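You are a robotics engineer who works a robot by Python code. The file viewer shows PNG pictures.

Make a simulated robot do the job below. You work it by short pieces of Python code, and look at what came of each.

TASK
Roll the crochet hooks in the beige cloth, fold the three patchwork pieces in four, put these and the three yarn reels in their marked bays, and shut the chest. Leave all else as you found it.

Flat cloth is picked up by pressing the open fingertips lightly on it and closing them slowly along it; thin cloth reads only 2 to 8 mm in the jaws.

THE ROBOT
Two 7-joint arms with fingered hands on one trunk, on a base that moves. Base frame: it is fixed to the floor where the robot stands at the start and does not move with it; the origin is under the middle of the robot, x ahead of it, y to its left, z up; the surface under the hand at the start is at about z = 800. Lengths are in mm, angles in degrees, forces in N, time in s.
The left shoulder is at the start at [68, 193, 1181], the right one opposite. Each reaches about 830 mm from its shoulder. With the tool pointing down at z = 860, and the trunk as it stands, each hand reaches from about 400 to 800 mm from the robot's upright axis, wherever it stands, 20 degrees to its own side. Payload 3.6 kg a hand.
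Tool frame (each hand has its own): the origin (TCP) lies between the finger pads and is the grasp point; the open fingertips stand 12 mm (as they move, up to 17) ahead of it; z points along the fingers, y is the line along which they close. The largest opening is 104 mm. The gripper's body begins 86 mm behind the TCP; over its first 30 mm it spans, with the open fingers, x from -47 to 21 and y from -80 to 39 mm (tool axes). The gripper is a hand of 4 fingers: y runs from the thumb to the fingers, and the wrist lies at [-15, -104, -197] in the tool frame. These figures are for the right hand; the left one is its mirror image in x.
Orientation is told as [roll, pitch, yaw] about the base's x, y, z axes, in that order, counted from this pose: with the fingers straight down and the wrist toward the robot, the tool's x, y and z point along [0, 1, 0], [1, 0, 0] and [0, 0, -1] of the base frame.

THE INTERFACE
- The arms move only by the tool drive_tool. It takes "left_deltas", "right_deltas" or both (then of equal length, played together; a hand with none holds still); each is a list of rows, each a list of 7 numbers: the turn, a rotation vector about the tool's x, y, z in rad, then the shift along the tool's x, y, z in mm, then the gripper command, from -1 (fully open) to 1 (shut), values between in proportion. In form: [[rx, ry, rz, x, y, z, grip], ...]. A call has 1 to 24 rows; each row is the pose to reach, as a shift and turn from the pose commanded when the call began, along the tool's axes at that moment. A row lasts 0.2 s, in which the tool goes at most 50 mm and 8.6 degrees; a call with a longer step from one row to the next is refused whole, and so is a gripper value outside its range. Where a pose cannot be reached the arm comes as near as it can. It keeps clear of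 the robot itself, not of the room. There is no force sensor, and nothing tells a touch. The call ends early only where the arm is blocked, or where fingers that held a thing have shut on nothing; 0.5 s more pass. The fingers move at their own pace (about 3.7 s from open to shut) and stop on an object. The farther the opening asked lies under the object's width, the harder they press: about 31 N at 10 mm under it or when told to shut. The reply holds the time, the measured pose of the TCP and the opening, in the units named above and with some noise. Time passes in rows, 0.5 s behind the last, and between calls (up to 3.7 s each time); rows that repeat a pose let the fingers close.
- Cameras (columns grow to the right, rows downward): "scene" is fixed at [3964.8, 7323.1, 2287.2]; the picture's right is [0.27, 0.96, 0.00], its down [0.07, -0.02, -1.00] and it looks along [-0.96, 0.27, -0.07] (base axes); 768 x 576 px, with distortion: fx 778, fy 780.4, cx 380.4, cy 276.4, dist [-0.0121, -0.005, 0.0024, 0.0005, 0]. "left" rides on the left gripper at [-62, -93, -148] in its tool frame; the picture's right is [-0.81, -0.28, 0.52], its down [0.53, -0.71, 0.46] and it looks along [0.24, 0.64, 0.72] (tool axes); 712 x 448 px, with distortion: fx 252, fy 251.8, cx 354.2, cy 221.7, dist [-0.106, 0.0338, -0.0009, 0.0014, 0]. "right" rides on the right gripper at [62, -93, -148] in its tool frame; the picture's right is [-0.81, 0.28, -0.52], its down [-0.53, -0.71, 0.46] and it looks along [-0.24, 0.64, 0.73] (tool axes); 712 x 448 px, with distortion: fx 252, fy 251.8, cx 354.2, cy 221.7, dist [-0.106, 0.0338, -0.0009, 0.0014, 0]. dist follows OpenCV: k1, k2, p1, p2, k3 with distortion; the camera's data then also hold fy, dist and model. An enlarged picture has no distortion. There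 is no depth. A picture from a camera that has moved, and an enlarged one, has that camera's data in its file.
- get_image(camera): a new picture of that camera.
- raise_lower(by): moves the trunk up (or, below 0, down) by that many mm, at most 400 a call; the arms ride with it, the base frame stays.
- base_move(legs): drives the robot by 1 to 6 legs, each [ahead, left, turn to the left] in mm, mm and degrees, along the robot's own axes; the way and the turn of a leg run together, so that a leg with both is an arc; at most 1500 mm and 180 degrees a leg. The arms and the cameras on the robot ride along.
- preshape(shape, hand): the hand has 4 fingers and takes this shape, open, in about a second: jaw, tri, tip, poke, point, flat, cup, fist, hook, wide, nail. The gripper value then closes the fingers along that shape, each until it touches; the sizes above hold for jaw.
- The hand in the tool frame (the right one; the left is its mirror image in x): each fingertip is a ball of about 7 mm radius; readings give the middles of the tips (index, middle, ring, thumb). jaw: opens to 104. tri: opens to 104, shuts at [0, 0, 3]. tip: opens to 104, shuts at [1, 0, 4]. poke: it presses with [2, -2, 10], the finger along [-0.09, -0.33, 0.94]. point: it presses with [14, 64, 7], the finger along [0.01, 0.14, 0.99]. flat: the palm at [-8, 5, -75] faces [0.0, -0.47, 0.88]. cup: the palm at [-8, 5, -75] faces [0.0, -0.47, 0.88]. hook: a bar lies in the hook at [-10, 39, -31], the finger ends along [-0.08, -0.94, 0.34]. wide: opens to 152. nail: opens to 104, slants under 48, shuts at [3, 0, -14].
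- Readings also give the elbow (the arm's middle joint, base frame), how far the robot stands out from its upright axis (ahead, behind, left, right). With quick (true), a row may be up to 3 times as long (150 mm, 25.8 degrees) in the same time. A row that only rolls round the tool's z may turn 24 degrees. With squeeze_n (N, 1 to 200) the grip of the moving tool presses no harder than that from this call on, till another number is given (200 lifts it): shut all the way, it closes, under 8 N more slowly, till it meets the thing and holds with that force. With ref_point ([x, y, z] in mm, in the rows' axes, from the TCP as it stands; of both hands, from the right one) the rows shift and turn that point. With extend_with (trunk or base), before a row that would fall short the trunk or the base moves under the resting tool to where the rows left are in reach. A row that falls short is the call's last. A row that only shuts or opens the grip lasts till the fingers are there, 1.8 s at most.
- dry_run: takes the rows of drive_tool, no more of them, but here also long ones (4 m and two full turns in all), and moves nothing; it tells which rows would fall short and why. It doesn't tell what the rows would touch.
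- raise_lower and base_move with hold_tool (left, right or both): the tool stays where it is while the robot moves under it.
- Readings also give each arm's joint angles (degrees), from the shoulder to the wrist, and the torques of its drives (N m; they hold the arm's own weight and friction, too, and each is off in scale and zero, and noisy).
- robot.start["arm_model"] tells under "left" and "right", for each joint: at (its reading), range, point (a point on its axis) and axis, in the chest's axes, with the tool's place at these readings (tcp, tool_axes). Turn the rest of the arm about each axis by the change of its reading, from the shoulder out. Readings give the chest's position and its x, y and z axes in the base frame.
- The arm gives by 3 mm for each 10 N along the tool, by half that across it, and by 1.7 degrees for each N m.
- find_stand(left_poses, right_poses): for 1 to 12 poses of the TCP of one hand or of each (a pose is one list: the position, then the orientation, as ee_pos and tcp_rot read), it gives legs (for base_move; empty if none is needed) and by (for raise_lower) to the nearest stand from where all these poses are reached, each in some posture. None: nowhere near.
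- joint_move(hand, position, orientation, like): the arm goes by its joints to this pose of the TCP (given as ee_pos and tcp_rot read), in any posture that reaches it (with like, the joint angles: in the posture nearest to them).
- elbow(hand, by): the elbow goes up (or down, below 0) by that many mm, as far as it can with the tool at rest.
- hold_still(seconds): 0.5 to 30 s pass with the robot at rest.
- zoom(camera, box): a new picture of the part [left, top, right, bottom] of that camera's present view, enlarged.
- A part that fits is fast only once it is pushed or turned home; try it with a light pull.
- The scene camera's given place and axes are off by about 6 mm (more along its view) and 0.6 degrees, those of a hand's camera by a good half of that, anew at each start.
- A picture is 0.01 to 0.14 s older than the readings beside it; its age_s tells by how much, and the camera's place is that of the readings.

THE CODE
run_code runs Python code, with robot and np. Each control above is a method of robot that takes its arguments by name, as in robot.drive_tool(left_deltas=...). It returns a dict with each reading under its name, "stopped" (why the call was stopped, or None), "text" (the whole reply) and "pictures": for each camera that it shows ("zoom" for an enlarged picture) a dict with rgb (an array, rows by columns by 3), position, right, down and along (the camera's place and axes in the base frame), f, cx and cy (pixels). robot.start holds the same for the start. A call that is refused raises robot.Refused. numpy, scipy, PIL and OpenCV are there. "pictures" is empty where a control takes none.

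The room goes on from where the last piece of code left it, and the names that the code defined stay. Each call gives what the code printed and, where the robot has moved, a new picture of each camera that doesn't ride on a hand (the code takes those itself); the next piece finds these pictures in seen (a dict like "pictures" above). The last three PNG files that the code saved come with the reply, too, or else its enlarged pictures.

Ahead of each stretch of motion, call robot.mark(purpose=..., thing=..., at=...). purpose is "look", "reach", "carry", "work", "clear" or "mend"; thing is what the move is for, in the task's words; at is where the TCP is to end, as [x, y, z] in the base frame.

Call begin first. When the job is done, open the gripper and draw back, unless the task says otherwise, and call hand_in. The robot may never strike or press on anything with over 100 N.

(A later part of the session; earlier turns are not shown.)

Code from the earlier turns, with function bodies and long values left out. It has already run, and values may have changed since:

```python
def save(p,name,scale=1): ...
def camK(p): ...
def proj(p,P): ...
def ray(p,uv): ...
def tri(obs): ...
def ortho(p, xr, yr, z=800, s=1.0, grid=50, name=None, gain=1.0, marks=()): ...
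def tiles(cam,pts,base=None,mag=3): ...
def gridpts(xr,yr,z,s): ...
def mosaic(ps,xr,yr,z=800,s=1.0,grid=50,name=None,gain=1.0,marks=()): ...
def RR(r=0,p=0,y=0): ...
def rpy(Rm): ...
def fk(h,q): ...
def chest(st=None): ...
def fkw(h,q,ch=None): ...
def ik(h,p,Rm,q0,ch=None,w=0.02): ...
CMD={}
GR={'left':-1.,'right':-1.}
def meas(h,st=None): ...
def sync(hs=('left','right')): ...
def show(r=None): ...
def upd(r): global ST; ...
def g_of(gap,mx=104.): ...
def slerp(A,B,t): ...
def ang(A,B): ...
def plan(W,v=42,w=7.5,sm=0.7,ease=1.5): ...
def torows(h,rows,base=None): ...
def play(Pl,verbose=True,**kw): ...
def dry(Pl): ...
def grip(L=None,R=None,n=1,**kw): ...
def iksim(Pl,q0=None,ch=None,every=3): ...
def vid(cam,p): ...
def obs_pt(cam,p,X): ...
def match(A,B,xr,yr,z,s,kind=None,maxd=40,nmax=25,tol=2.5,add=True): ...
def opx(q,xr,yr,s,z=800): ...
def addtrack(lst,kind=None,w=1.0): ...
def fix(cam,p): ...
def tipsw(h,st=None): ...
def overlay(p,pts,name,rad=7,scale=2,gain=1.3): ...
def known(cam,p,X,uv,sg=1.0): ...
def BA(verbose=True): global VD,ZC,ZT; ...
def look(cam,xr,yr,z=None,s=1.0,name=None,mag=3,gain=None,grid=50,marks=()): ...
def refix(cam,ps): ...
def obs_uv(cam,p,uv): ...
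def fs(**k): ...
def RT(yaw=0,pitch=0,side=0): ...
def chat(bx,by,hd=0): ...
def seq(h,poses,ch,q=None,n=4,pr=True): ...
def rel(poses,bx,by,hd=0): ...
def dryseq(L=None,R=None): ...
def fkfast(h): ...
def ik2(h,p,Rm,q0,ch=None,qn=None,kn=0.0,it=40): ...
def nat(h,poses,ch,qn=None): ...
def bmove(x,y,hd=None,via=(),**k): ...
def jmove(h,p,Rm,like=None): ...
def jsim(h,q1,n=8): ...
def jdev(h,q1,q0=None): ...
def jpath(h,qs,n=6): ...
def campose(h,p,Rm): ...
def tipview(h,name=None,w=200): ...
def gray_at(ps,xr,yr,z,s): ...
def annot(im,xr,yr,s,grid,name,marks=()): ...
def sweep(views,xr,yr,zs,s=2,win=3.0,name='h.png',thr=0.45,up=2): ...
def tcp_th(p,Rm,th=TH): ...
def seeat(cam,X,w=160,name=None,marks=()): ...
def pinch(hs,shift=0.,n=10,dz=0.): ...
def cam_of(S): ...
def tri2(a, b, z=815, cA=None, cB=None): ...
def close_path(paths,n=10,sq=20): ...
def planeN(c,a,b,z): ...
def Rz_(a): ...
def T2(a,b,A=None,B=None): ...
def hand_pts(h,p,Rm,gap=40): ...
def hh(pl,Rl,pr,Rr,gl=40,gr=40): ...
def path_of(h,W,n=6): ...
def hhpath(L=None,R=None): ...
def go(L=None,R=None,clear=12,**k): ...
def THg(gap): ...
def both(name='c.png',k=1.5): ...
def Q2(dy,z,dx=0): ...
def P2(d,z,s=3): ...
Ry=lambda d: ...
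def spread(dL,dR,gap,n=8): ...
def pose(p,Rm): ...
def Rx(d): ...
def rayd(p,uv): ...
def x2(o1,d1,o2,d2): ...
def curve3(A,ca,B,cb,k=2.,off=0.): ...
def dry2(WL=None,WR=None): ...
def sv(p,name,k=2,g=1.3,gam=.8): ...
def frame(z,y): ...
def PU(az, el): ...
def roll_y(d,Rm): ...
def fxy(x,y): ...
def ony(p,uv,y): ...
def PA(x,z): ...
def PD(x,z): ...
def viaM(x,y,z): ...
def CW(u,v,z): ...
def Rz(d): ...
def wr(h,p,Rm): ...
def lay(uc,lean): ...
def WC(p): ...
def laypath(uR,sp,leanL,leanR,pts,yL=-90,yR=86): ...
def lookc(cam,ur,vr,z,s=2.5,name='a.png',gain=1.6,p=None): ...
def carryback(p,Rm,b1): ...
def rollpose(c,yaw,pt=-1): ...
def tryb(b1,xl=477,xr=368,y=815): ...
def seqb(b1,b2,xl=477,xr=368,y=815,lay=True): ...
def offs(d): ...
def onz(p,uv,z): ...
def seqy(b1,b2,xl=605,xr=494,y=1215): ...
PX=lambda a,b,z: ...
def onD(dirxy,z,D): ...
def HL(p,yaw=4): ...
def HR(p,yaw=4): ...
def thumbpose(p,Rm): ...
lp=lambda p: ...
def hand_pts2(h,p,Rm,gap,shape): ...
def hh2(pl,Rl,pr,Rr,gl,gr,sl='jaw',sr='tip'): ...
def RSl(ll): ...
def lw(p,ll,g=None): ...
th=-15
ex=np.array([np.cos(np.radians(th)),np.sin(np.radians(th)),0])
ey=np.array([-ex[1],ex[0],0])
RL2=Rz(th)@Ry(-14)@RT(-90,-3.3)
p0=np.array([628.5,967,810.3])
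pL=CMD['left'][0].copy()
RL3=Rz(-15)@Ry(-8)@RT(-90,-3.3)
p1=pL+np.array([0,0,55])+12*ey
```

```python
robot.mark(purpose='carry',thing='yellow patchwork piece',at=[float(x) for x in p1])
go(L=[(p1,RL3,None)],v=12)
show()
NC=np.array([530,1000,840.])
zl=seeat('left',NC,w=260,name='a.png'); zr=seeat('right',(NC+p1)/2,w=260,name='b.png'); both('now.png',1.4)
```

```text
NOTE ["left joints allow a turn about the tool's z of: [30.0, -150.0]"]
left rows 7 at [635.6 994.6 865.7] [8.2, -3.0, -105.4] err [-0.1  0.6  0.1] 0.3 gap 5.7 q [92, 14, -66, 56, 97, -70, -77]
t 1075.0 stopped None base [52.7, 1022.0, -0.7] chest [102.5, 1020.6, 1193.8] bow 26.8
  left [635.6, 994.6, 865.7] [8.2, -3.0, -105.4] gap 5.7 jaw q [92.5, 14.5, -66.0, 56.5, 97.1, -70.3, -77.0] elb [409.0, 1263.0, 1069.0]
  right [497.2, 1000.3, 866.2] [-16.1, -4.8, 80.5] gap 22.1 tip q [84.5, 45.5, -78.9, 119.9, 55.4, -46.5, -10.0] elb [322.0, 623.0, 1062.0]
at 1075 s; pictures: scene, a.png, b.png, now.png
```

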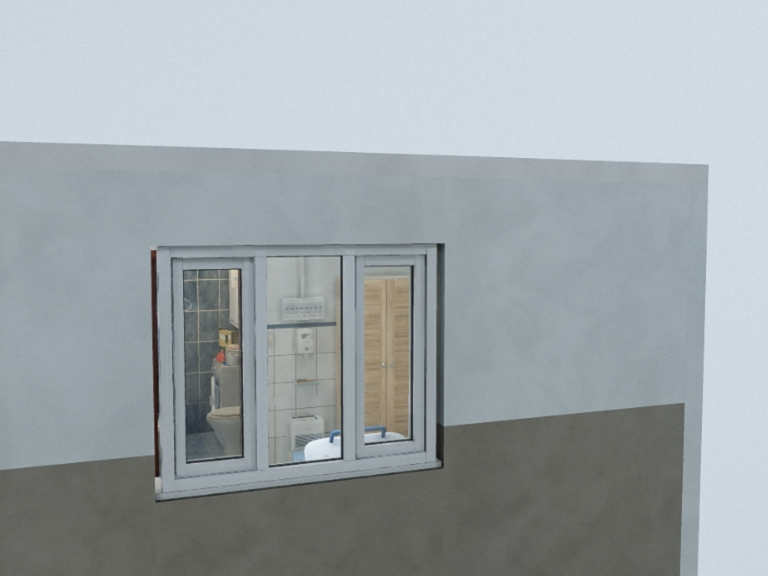

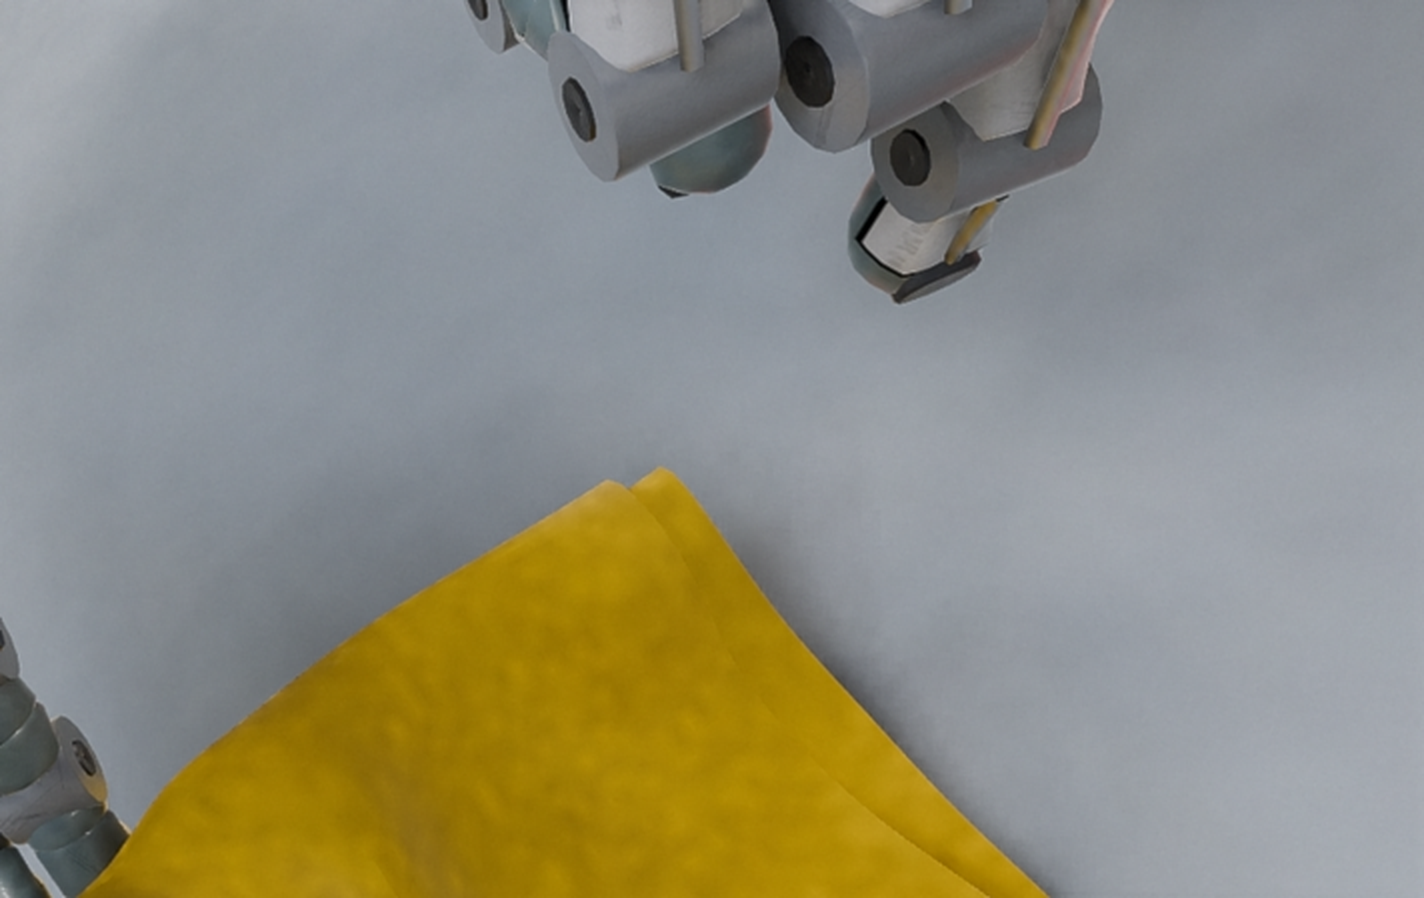

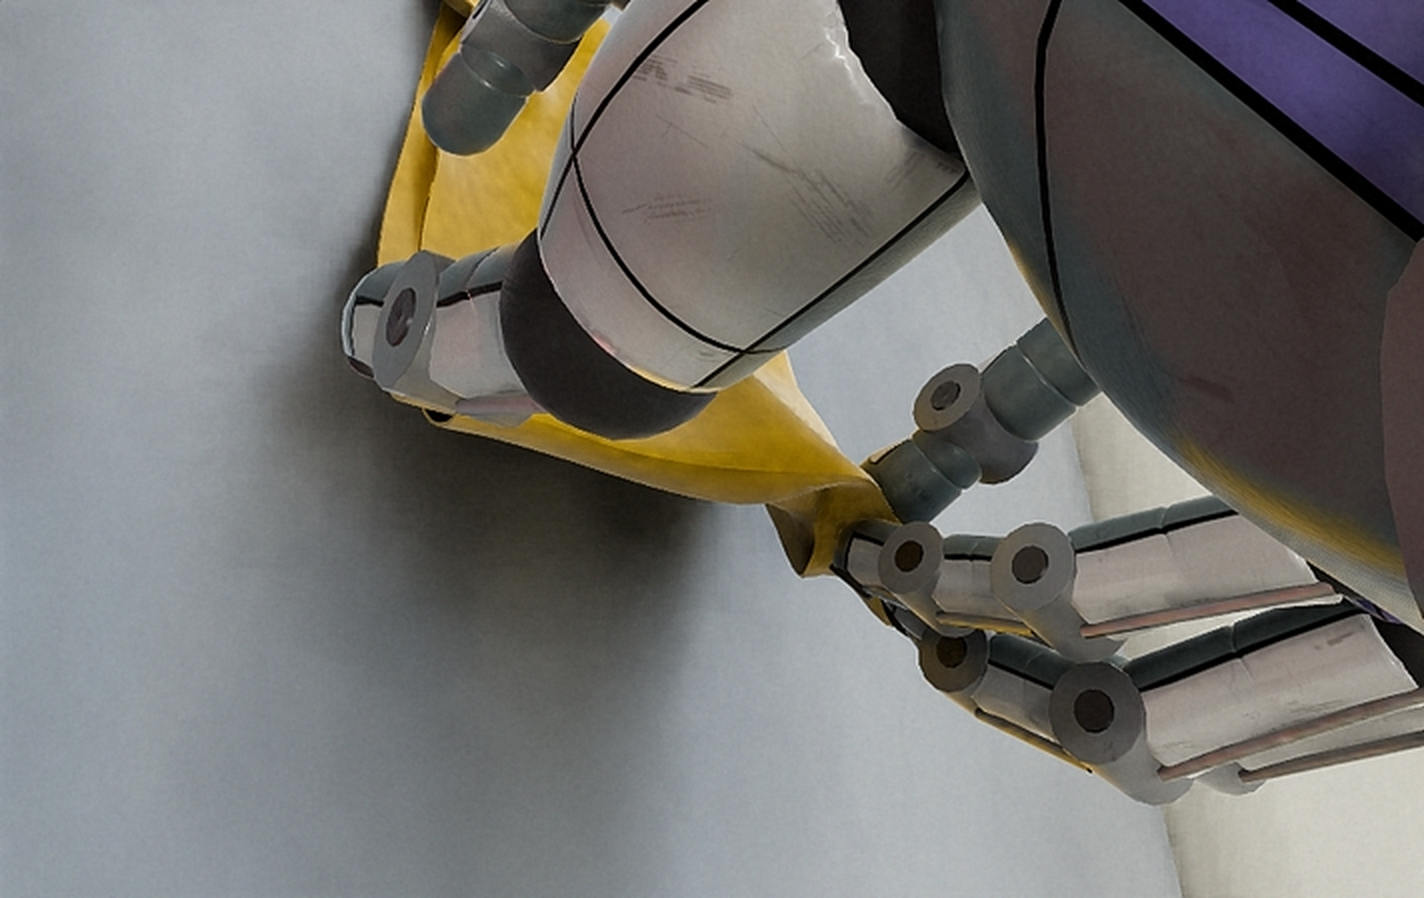

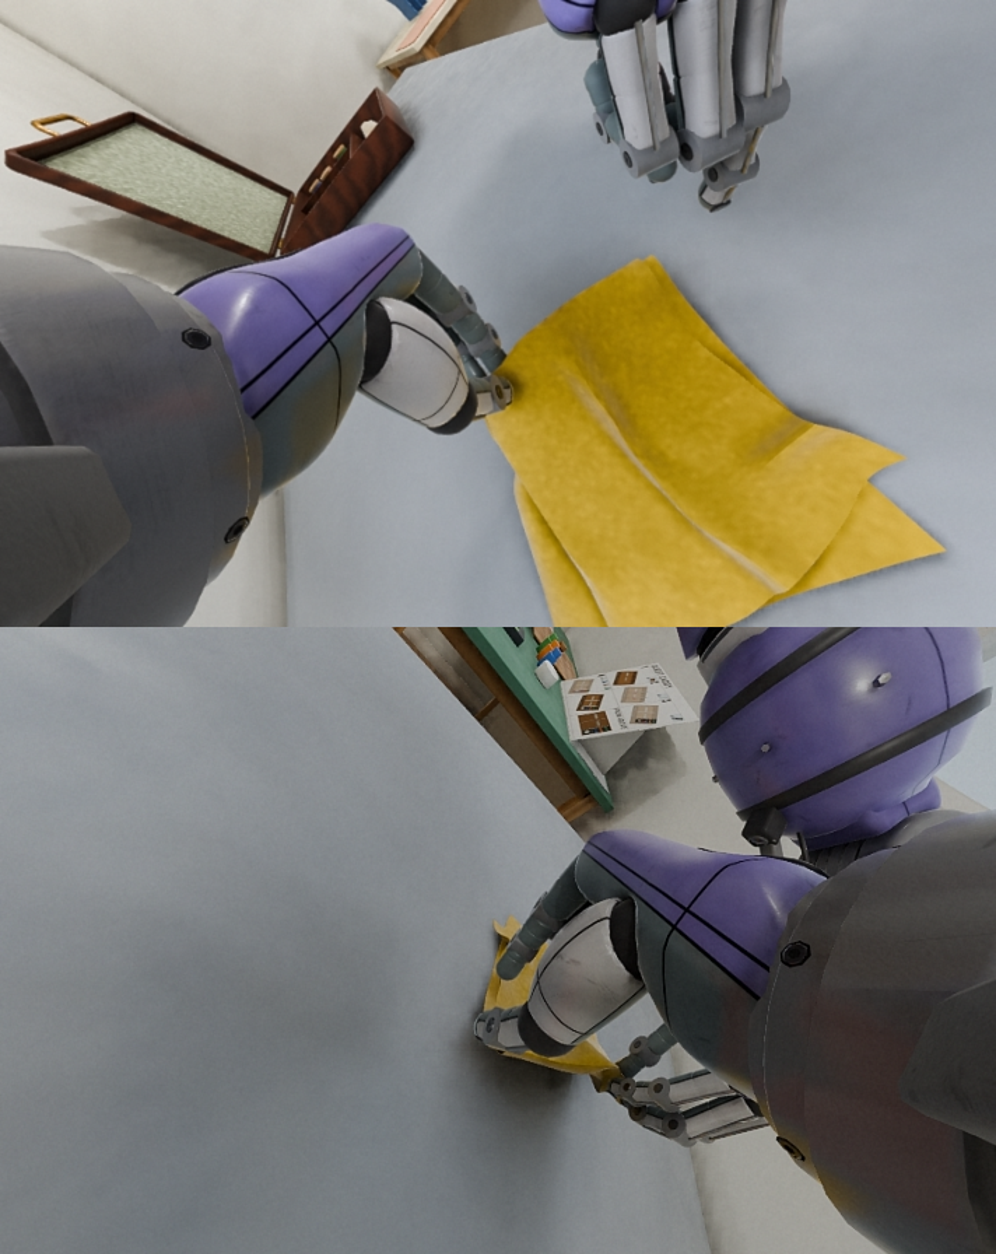

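```python
for uvl in ((610,482),):
    for uvr in ((437,420),(425,412),(452,420)):
        print(tri([(zl,np.array(uvl)/2),(zr,np.array(uvr)/2)]))
for z_ in (810,815,820,825,830,835):
    a=onz(zl,np.array((610,482))/2,z_); b=onz(zl,np.array((662,467))/2,z_)
    print(z_,a.round(0),proj(zr,a)[:2]*2,b.round(0),proj(zr,b)[:2]*2)
zr2=seeat('right',np.array([535,1000,825.]),w=120,name='b.png')
```

```text
(array([535.2, 986.1, 831.5]), [1.2, 1.2])
(array([534.3, 986.4, 830.4]), [0.1, 0.1])
(array([536.1, 986.8, 833.3]), [2.0, 2.0])
810 [529. 971. 810.] [303.87676759 511.31020624] [522. 977. 810.] [282.44437297 463.45187199]
815 [530. 975. 815.] [333.38744786 486.19174922] [524. 980. 815.] [312.5988987  439.97925381]
820 [532. 978. 820.] [363.16708964 461.90927332] [525. 984. 820.] [342.61022123 417.13317115]
825 [533. 982. 825.] [392.48474136 437.48094355] [527. 988. 825.] [372.65629609 393.74447177]
830 [534. 986. 830.] [421.75783061 413.08974453] [528. 992. 830.] [402.64402684 370.40118908]
835 [536. 990. 835.] [451.37313042 388.94232687] [530. 995. 835.] [432.51494333 347.66269619]
at 1075 s; pictures: b.png
```

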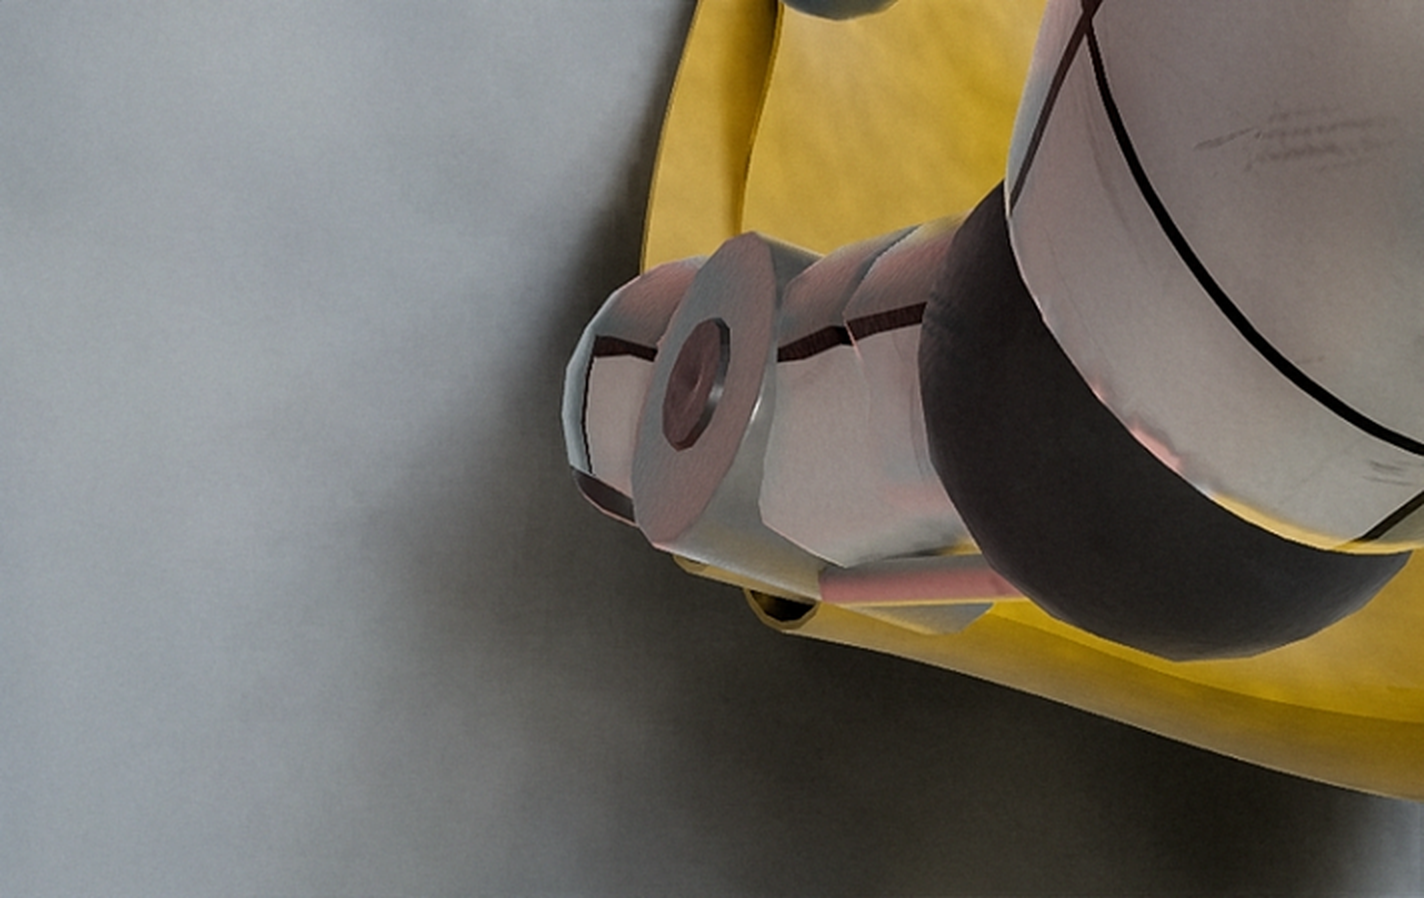

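```python
E=curve3(zl,[(662,467),(720,535),(800,640),(900,750),(1000,850)],zr,[(392,395),(380,330),(379,265),(385,200),(410,100),(435,10)])
zr3=seeat('right',CMD['left'][0],w=100,name='b.png')
zl3=seeat('left',CMD['left'][0],w=130,name='a.png')
print(tipsw('left'))
```

```text
(662, 467) [389. 381.] [527.7 989.8 827.8] -0.1
(720, 535) [381. 333.] [ 530.8 1001.1  820.9] 0.0
(800, 640) [379. 273.] [ 536.3 1017.5  812.4] 0.0
(900, 750) [384. 207.] [ 541.  1036.2  806.1] 0.0
(1000, 850) [398. 148.] [ 544.8 1053.3  803.8] 0.0
[[ 629.60344461  986.86602872  861.18480215]
 [ 643.55943272  982.8035411   864.81062483]
 [ 661.37383598  983.17218154  870.1445859 ]
 [ 638.18564874 1000.73034779  863.5568116 ]]
at 1075 s; pictures: b.png, a.png
```

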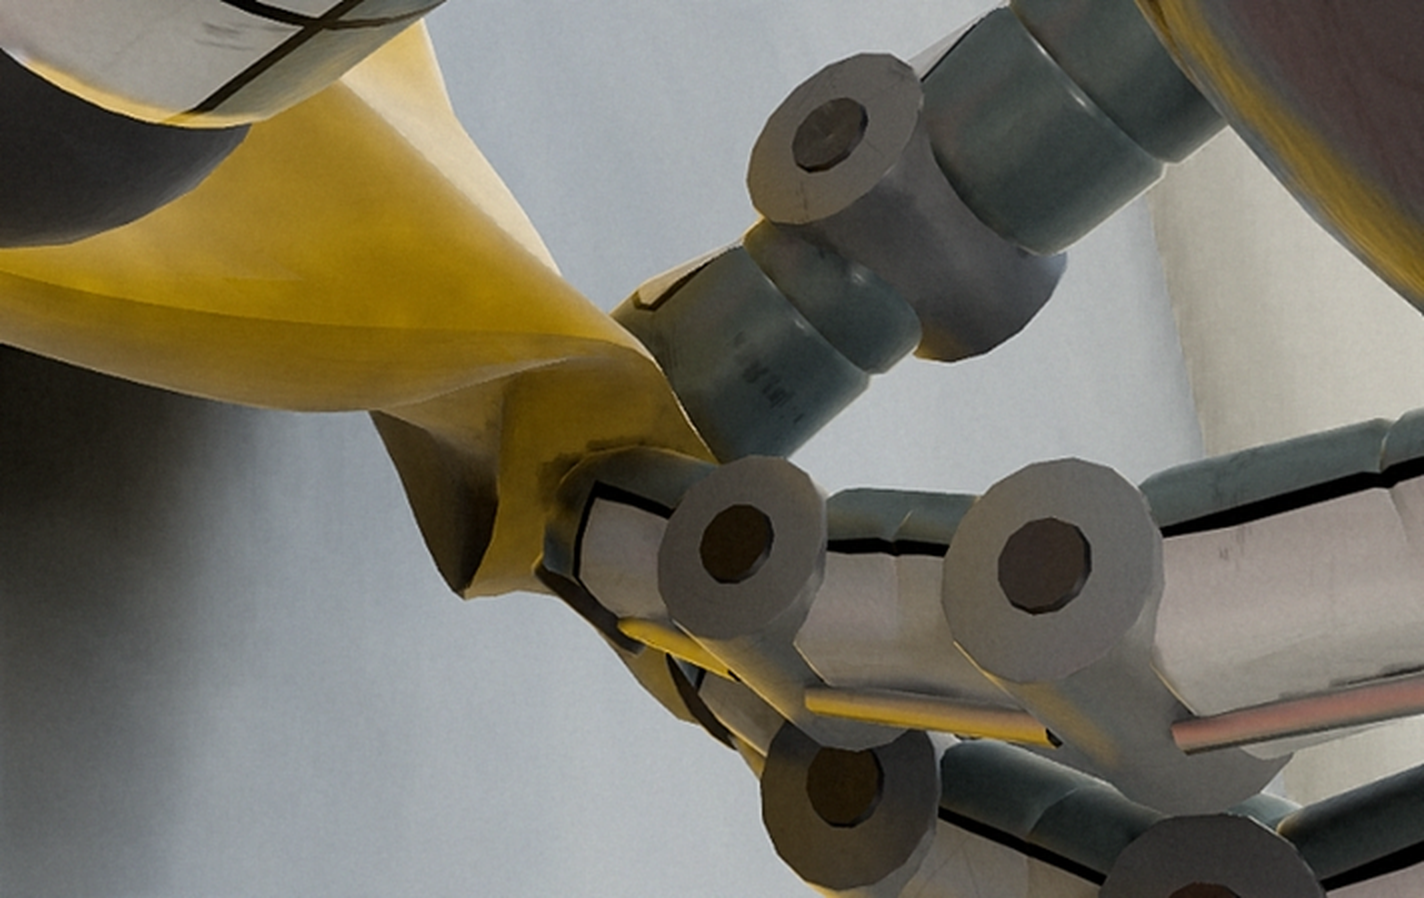

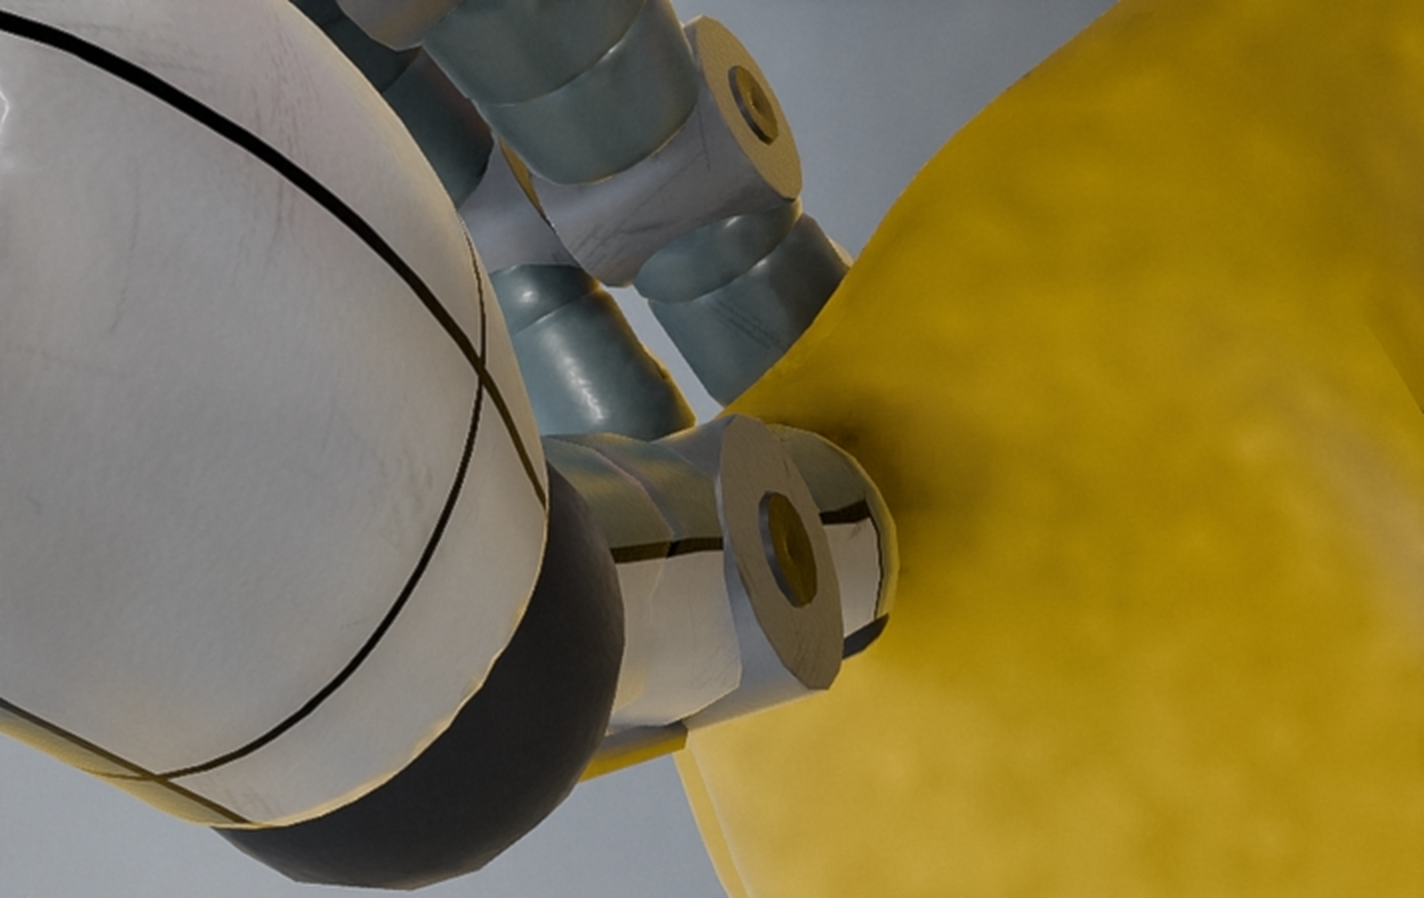

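```python
PR=np.array([544.5,998.5,826.5])
for lean in (14,18,22):
  for pit in (-15,-25,-30):
    Rr=Rz(-8)@Ry(-lean)@RT(86,pit)
    print(lean,pit,round(hh2(*CMD['left'],PR,Rr,1,g_of(22)),1), round(hh(*CMD['left'],PR,Rr,1,g_of(22)),1))
for sp in (92,96,100):
    WL,WR=laypath(183,sp,16,14,[(380,985,6,-8),(305,950,10,-14),(243,903,10,-14),(178,862,8,-10)])
    print(sp,[round(hh2(a[0],a[1],b[0],b[1],1,1),1) for a,b in zip(WL,WR)],[round(hh2(a[0],a[1],b[0],b[1],g_of(21),g_of(21)),1) for a,b in zip(WL,WR)][-1])
    WL,WR=laypath(183,sp,14,12,[(430,1015,0,-2)]); print([round(hh2(a[0],a[1],b[0],b[1],1,1),1) for a,b in zip(WL,WR)])
```

```text
14 -15 33.7 33.7
14 -25 36.1 35.8
14 -30 36.6 35.8
18 -15 38.9 38.9
18 -25 41.1 41.0
18 -30 41.7 40.9
22 -15 44.2 43.4
22 -25 46.2 43.4
22 -30 46.8 43.4
92 [13.7, 14.2, 14.2, 13.9] 13.9
[13.8]
96 [17.6, 18.1, 18.1, 17.8] 17.8
[17.7]
100 [21.5, 22.0, 22.0, 21.7] 21.7
[21.6]
at 1075 s; pictures: none, as the robot has not moved
```

```python
Rr=Rz(-8)@Ry(-14)@RT(86,-25)
pre=np.array([514,1002,823.5])
r=dryseq(R=[(pre,Rr),(PR,Rr)])
if 'every row is in reach' in r['text']:
    robot.mark(purpose='reach',thing='yellow patchwork piece',at=[float(x) for x in PR])
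    go(R=[(np.array([501,1002,840.]),slerp(CMD['right'][1],Rr,.7),None),(pre,Rr,None)],v=18)
    show(); print(tipsw('right').round(1))
    zl=seeat('left',NC,w=200,name='a.png'); zr=seeat('right',np.array([535,995,828.]),w=160,name='b.png')
```

```text
every row is in reach
NOTE ["right joints allow a turn about the tool's z of: [0.0, -240.0]"]
right rows 5 at [ 514.7 1001.7  823.8] [-15.5, -25.0, 84.4] err [ 0.7 -0.3  0.3] 0.3 gap 22.1 q [77, 49, -83, 105, 102, -16, -63]
t 1076.6 stopped None base [52.7, 1022.0, -0.7] chest [102.4, 1020.6, 1193.5] bow 26.8
  left [635.5, 994.6, 865.5] [8.2, -3.0, -105.4] gap 5.7 jaw q [92.5, 14.6, -66.0, 56.5, 97.1, -70.3, -77.0] elb [409.0, 1263.0, 1068.0]
  right [514.7, 1001.7, 823.8] [-15.5, -25.0, 84.4] gap 22.1 tip q [77.4, 49.1, -82.9, 105.4, 101.9, -16.2, -63.1] elb [294.0, 609.0, 1044.0]
[[ 517.5 1019.6  828.6]
 [ 508.3  978.2  865.4]
 [ 520.9  968.7  875.6]
 [ 513.8  985.2  813.1]]
at 1077 s; pictures: scene, a.png, b.png
```

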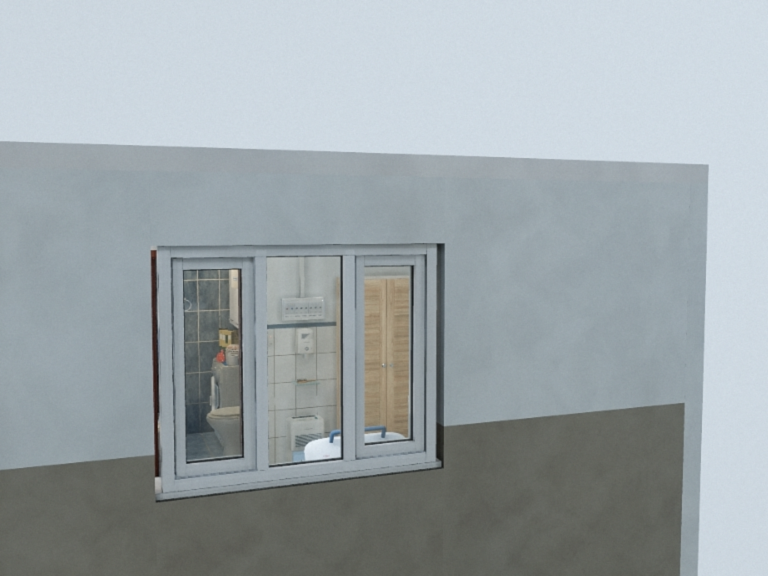

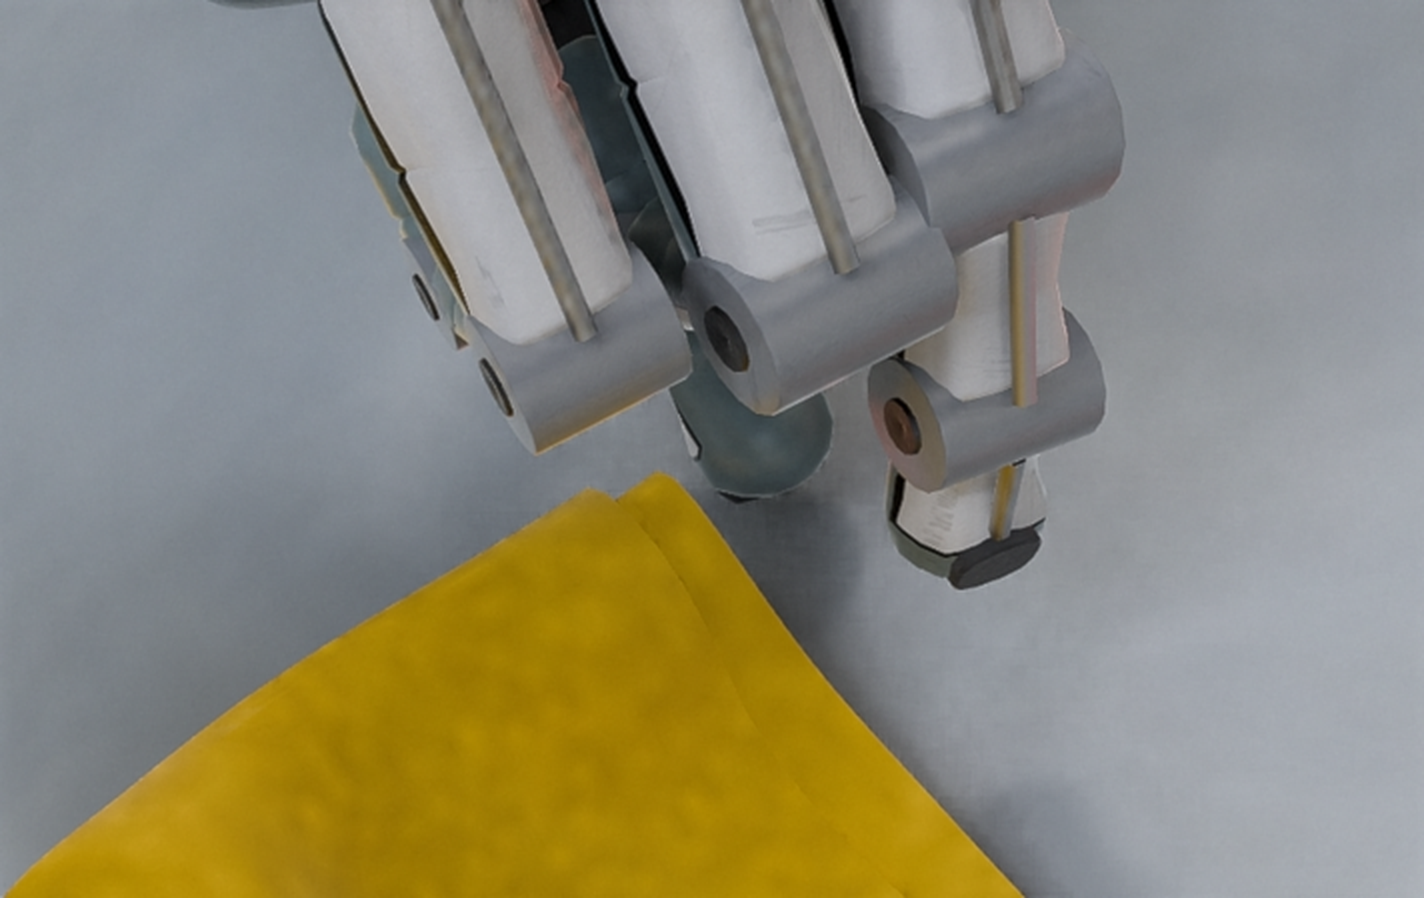

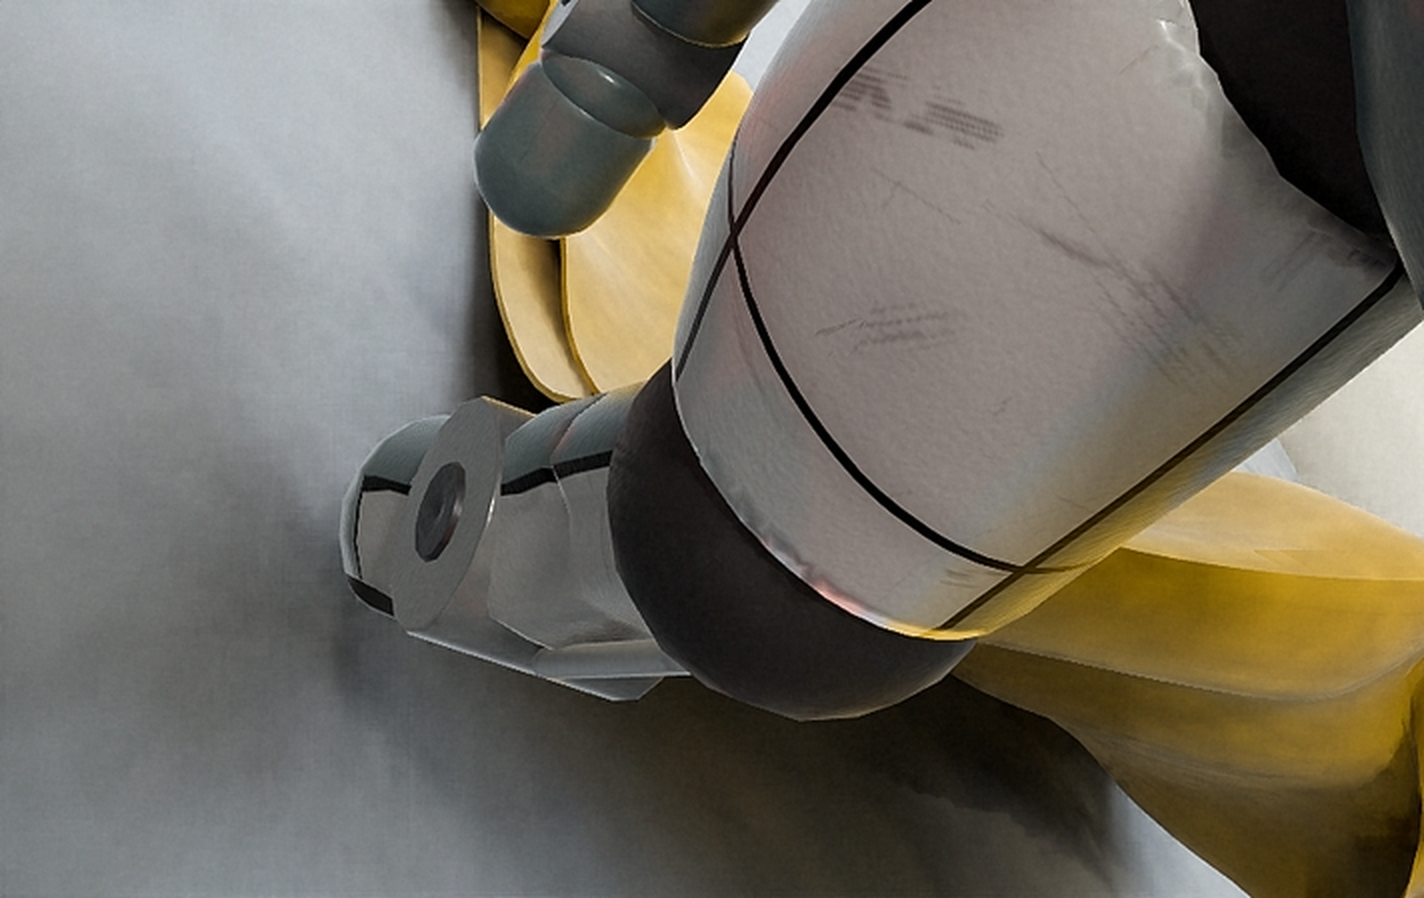

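```python
PR=np.array([544.0,998.8,826.8])
robot.mark(purpose='reach',thing='yellow patchwork piece',at=[float(x) for x in PR])
go(R=[(PR,Rr,None)],v=12)
zl0=seeat('left',PR,w=160,name='c.png')
close_path({'right':(None,None)},n=5,sq=9)
show()
zl=seeat('left',PR,w=160,name='a.png'); zr=seeat('right',PR,w=140,name='b.png')
```

```text
NOTE ["right joints allow a turn about the tool's z of: [10.0, -240.0]"]
right rows 5 at [544.2 999.4 826.7] [-15.4, -24.9, 84.4] err [ 0.2  0.6 -0.1] 0.3 gap 22.1 q [76, 46, -78, 99, 108, -22, -70]
right [544.0, 999.2, 826.7] gap 10.8 [[0.5, 8.2, 3.5], [-7.9, -3.3, -58.5], [-25.6, -5.1, -65.1], [0.3, -8.0, 1.0]]
t 1079.7 stopped None base [52.7, 1022.0, -0.7] chest [102.5, 1020.6, 1193.5] bow 26.8
  left [635.6, 994.6, 865.3] [8.2, -3.0, -105.4] gap 5.7 jaw q [92.5, 14.6, -66.0, 56.5, 97.1, -70.3, -77.0] elb [409.0, 1263.0, 1068.0]
  right [544.0, 999.2, 826.7] [-15.5, -24.9, 84.4] gap 10.8 tip q [76.4, 46.2, -77.7, 99.2, 107.6, -21.6, -69.4] elb [301.0, 621.0, 1036.0]
at 1080 s; pictures: scene, c.png, a.png, b.png
```

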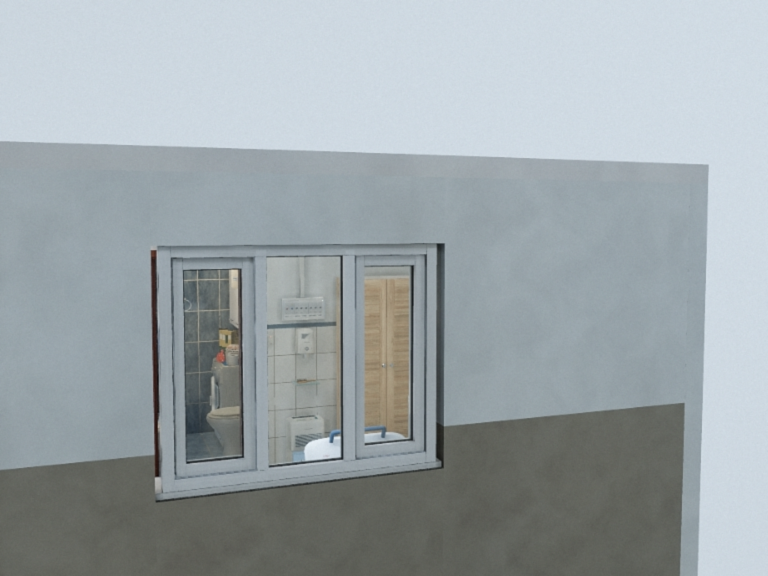

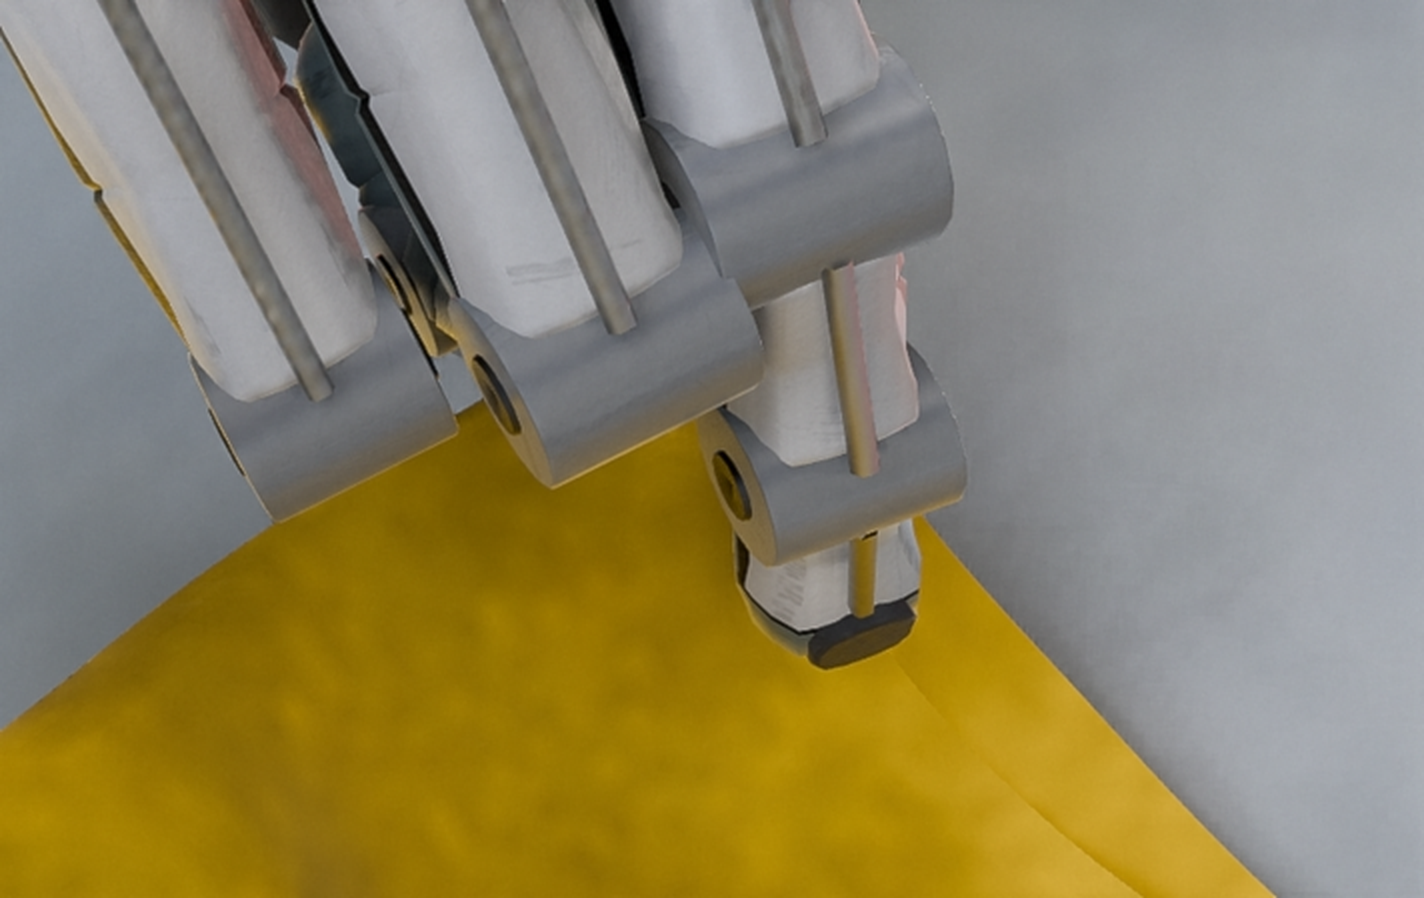

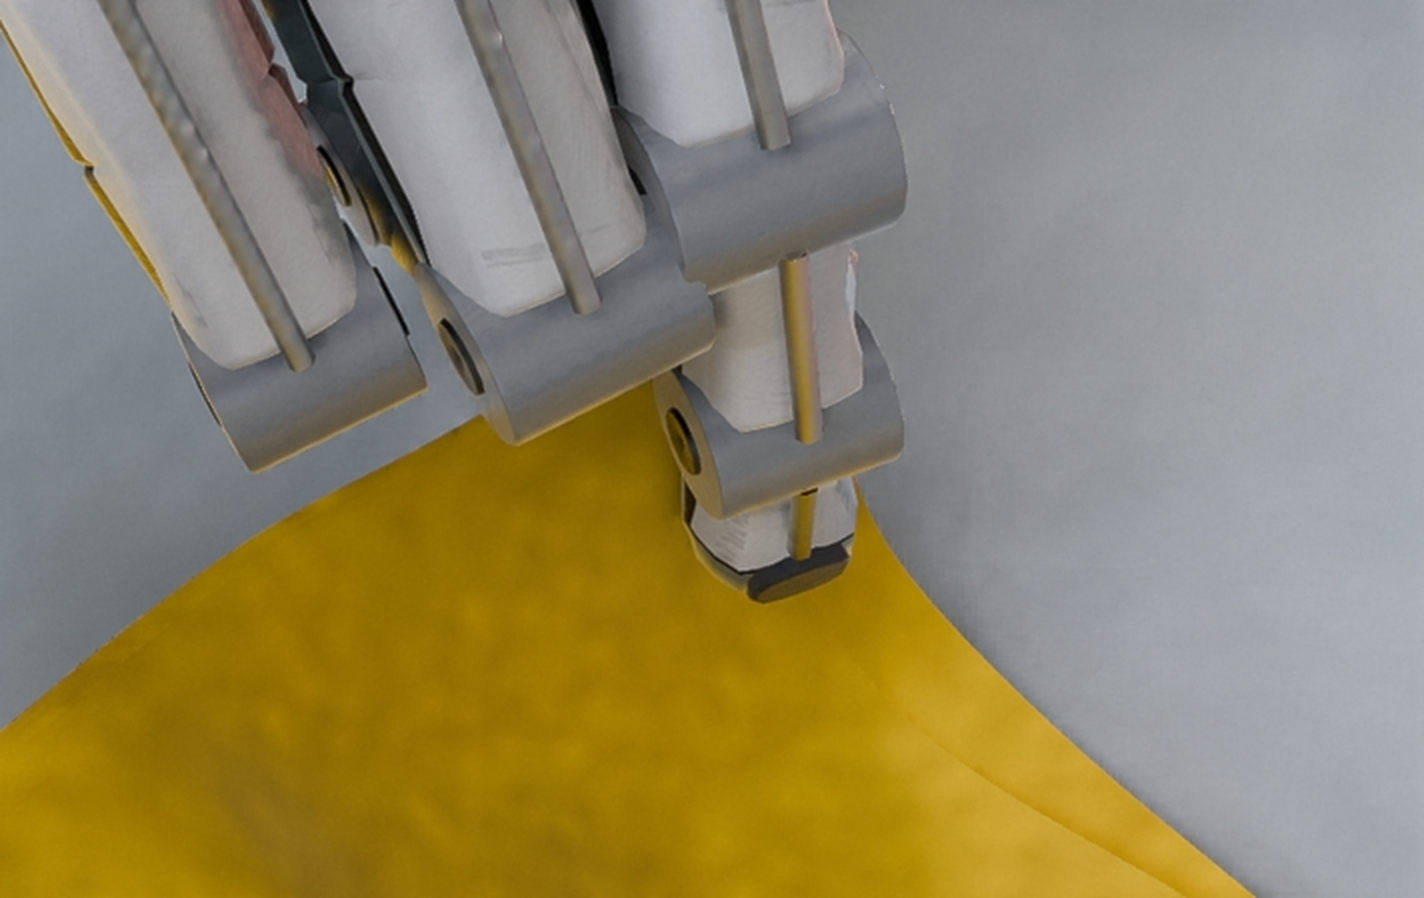

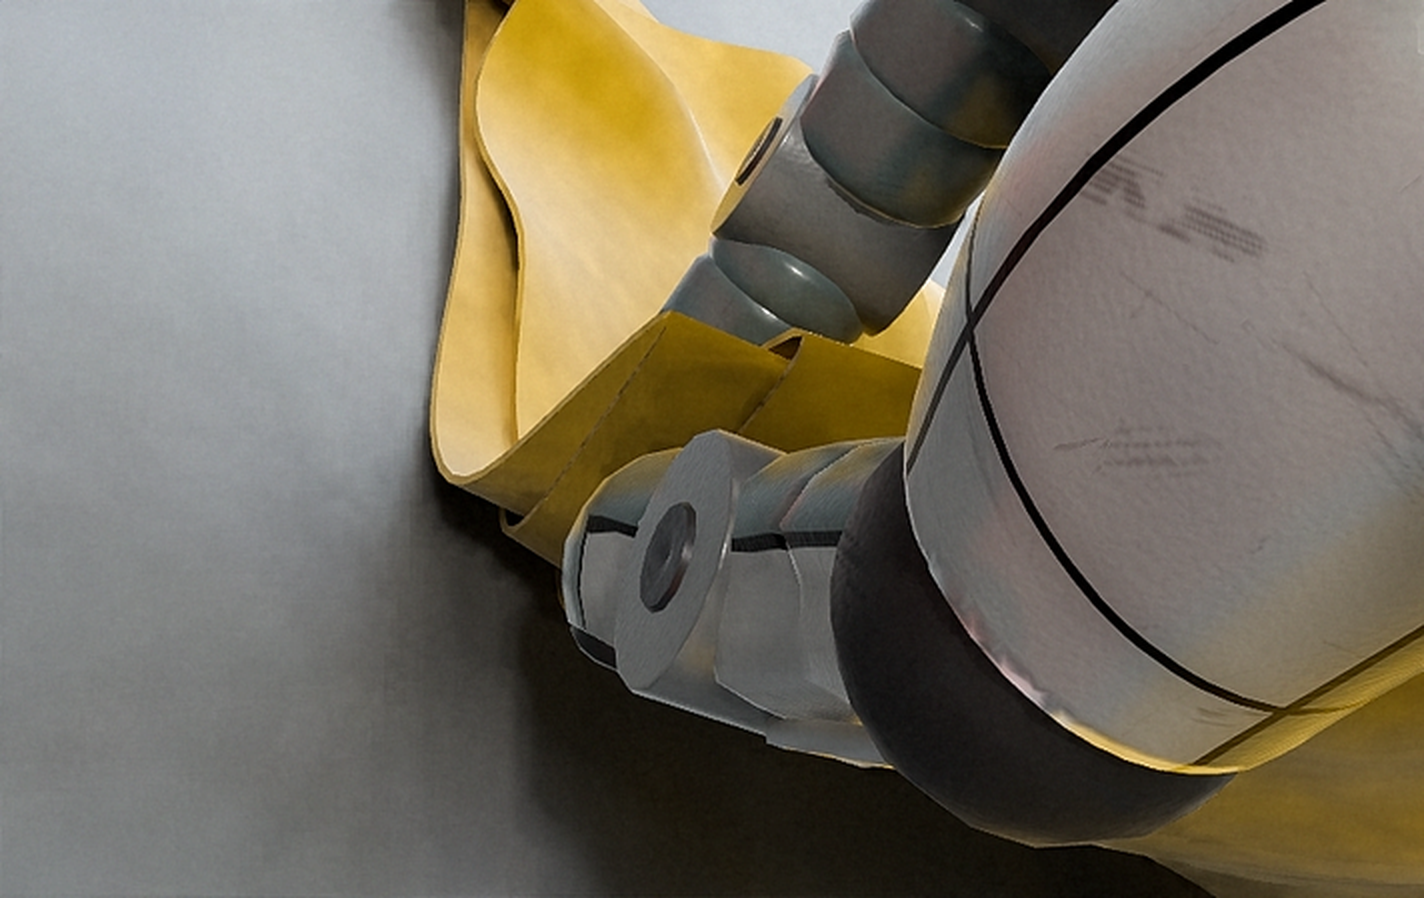

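```python
sp=95; b2=np.array([122,280,-12.])
WL,WR=laypath(185,sp,14,12,[(430,1015,0,-2)])
cl=carryback(WL[0][0],WL[0][1],b2); cr=carryback(WR[0][0],WR[0][1],b2)
print(cl[0].round(1),rpy(cl[1]),cr[0].round(1),rpy(cr[1]))
print(CMD['left'][0],CMD['right'][0],np.linalg.norm(CMD['left'][0]-CMD['right'][0]))
m1L=np.array([636,1008,915.]); m1R=np.array([541.5,1012,903.])
PL=[(m1L,slerp(CMD['left'][1],cl[1],.4),None),(np.array([630,1060,990.]),slerp(CMD['left'][1],cl[1],.8),None),(cl[0],cl[1],None)]
PRr=[(m1R,slerp(CMD['right'][1],cr[1],.5),None),(np.array([535,1060,988.]),slerp(CMD['right'][1],cr[1],.9),None),(cr[0],cr[1],None)]
r=dryseq(L=[x[:2] for x in PL],R=[x[:2] for x in PRr])
go(L=PL,R=PRr,v=20,test=True)
```

```text
[ 712.2 1287.8 1015. ] [ 14.    0.  -88.6] [ 617.2 1285.5 1015. ] [-11.9847256   -2.78746257  87.90239987]
[635.74693326 994.04592314 865.6       ] [544.  998.8 826.8] 99.72733331424014
every row is in reach
hand clearance 17
rows 23
every row is in reach
left fingertips at the last pose, as now bent (base frame): [[708.0, 1279.0, 1010.0], [724.0, 1279.0, 1015.0], [739.0, 1284.0, 1022.0], [712.0, 1295.0, 1013.0]]
right fingertips at the last pose, as now bent (base frame): [[618.0, 1294.0, 1012.0], [613.0, 1280.0, 1073.0], [628.0, 1277.0, 1083.0], [617.0, 1278.0, 1013.0]]
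at 1080 s; pictures: scene
```

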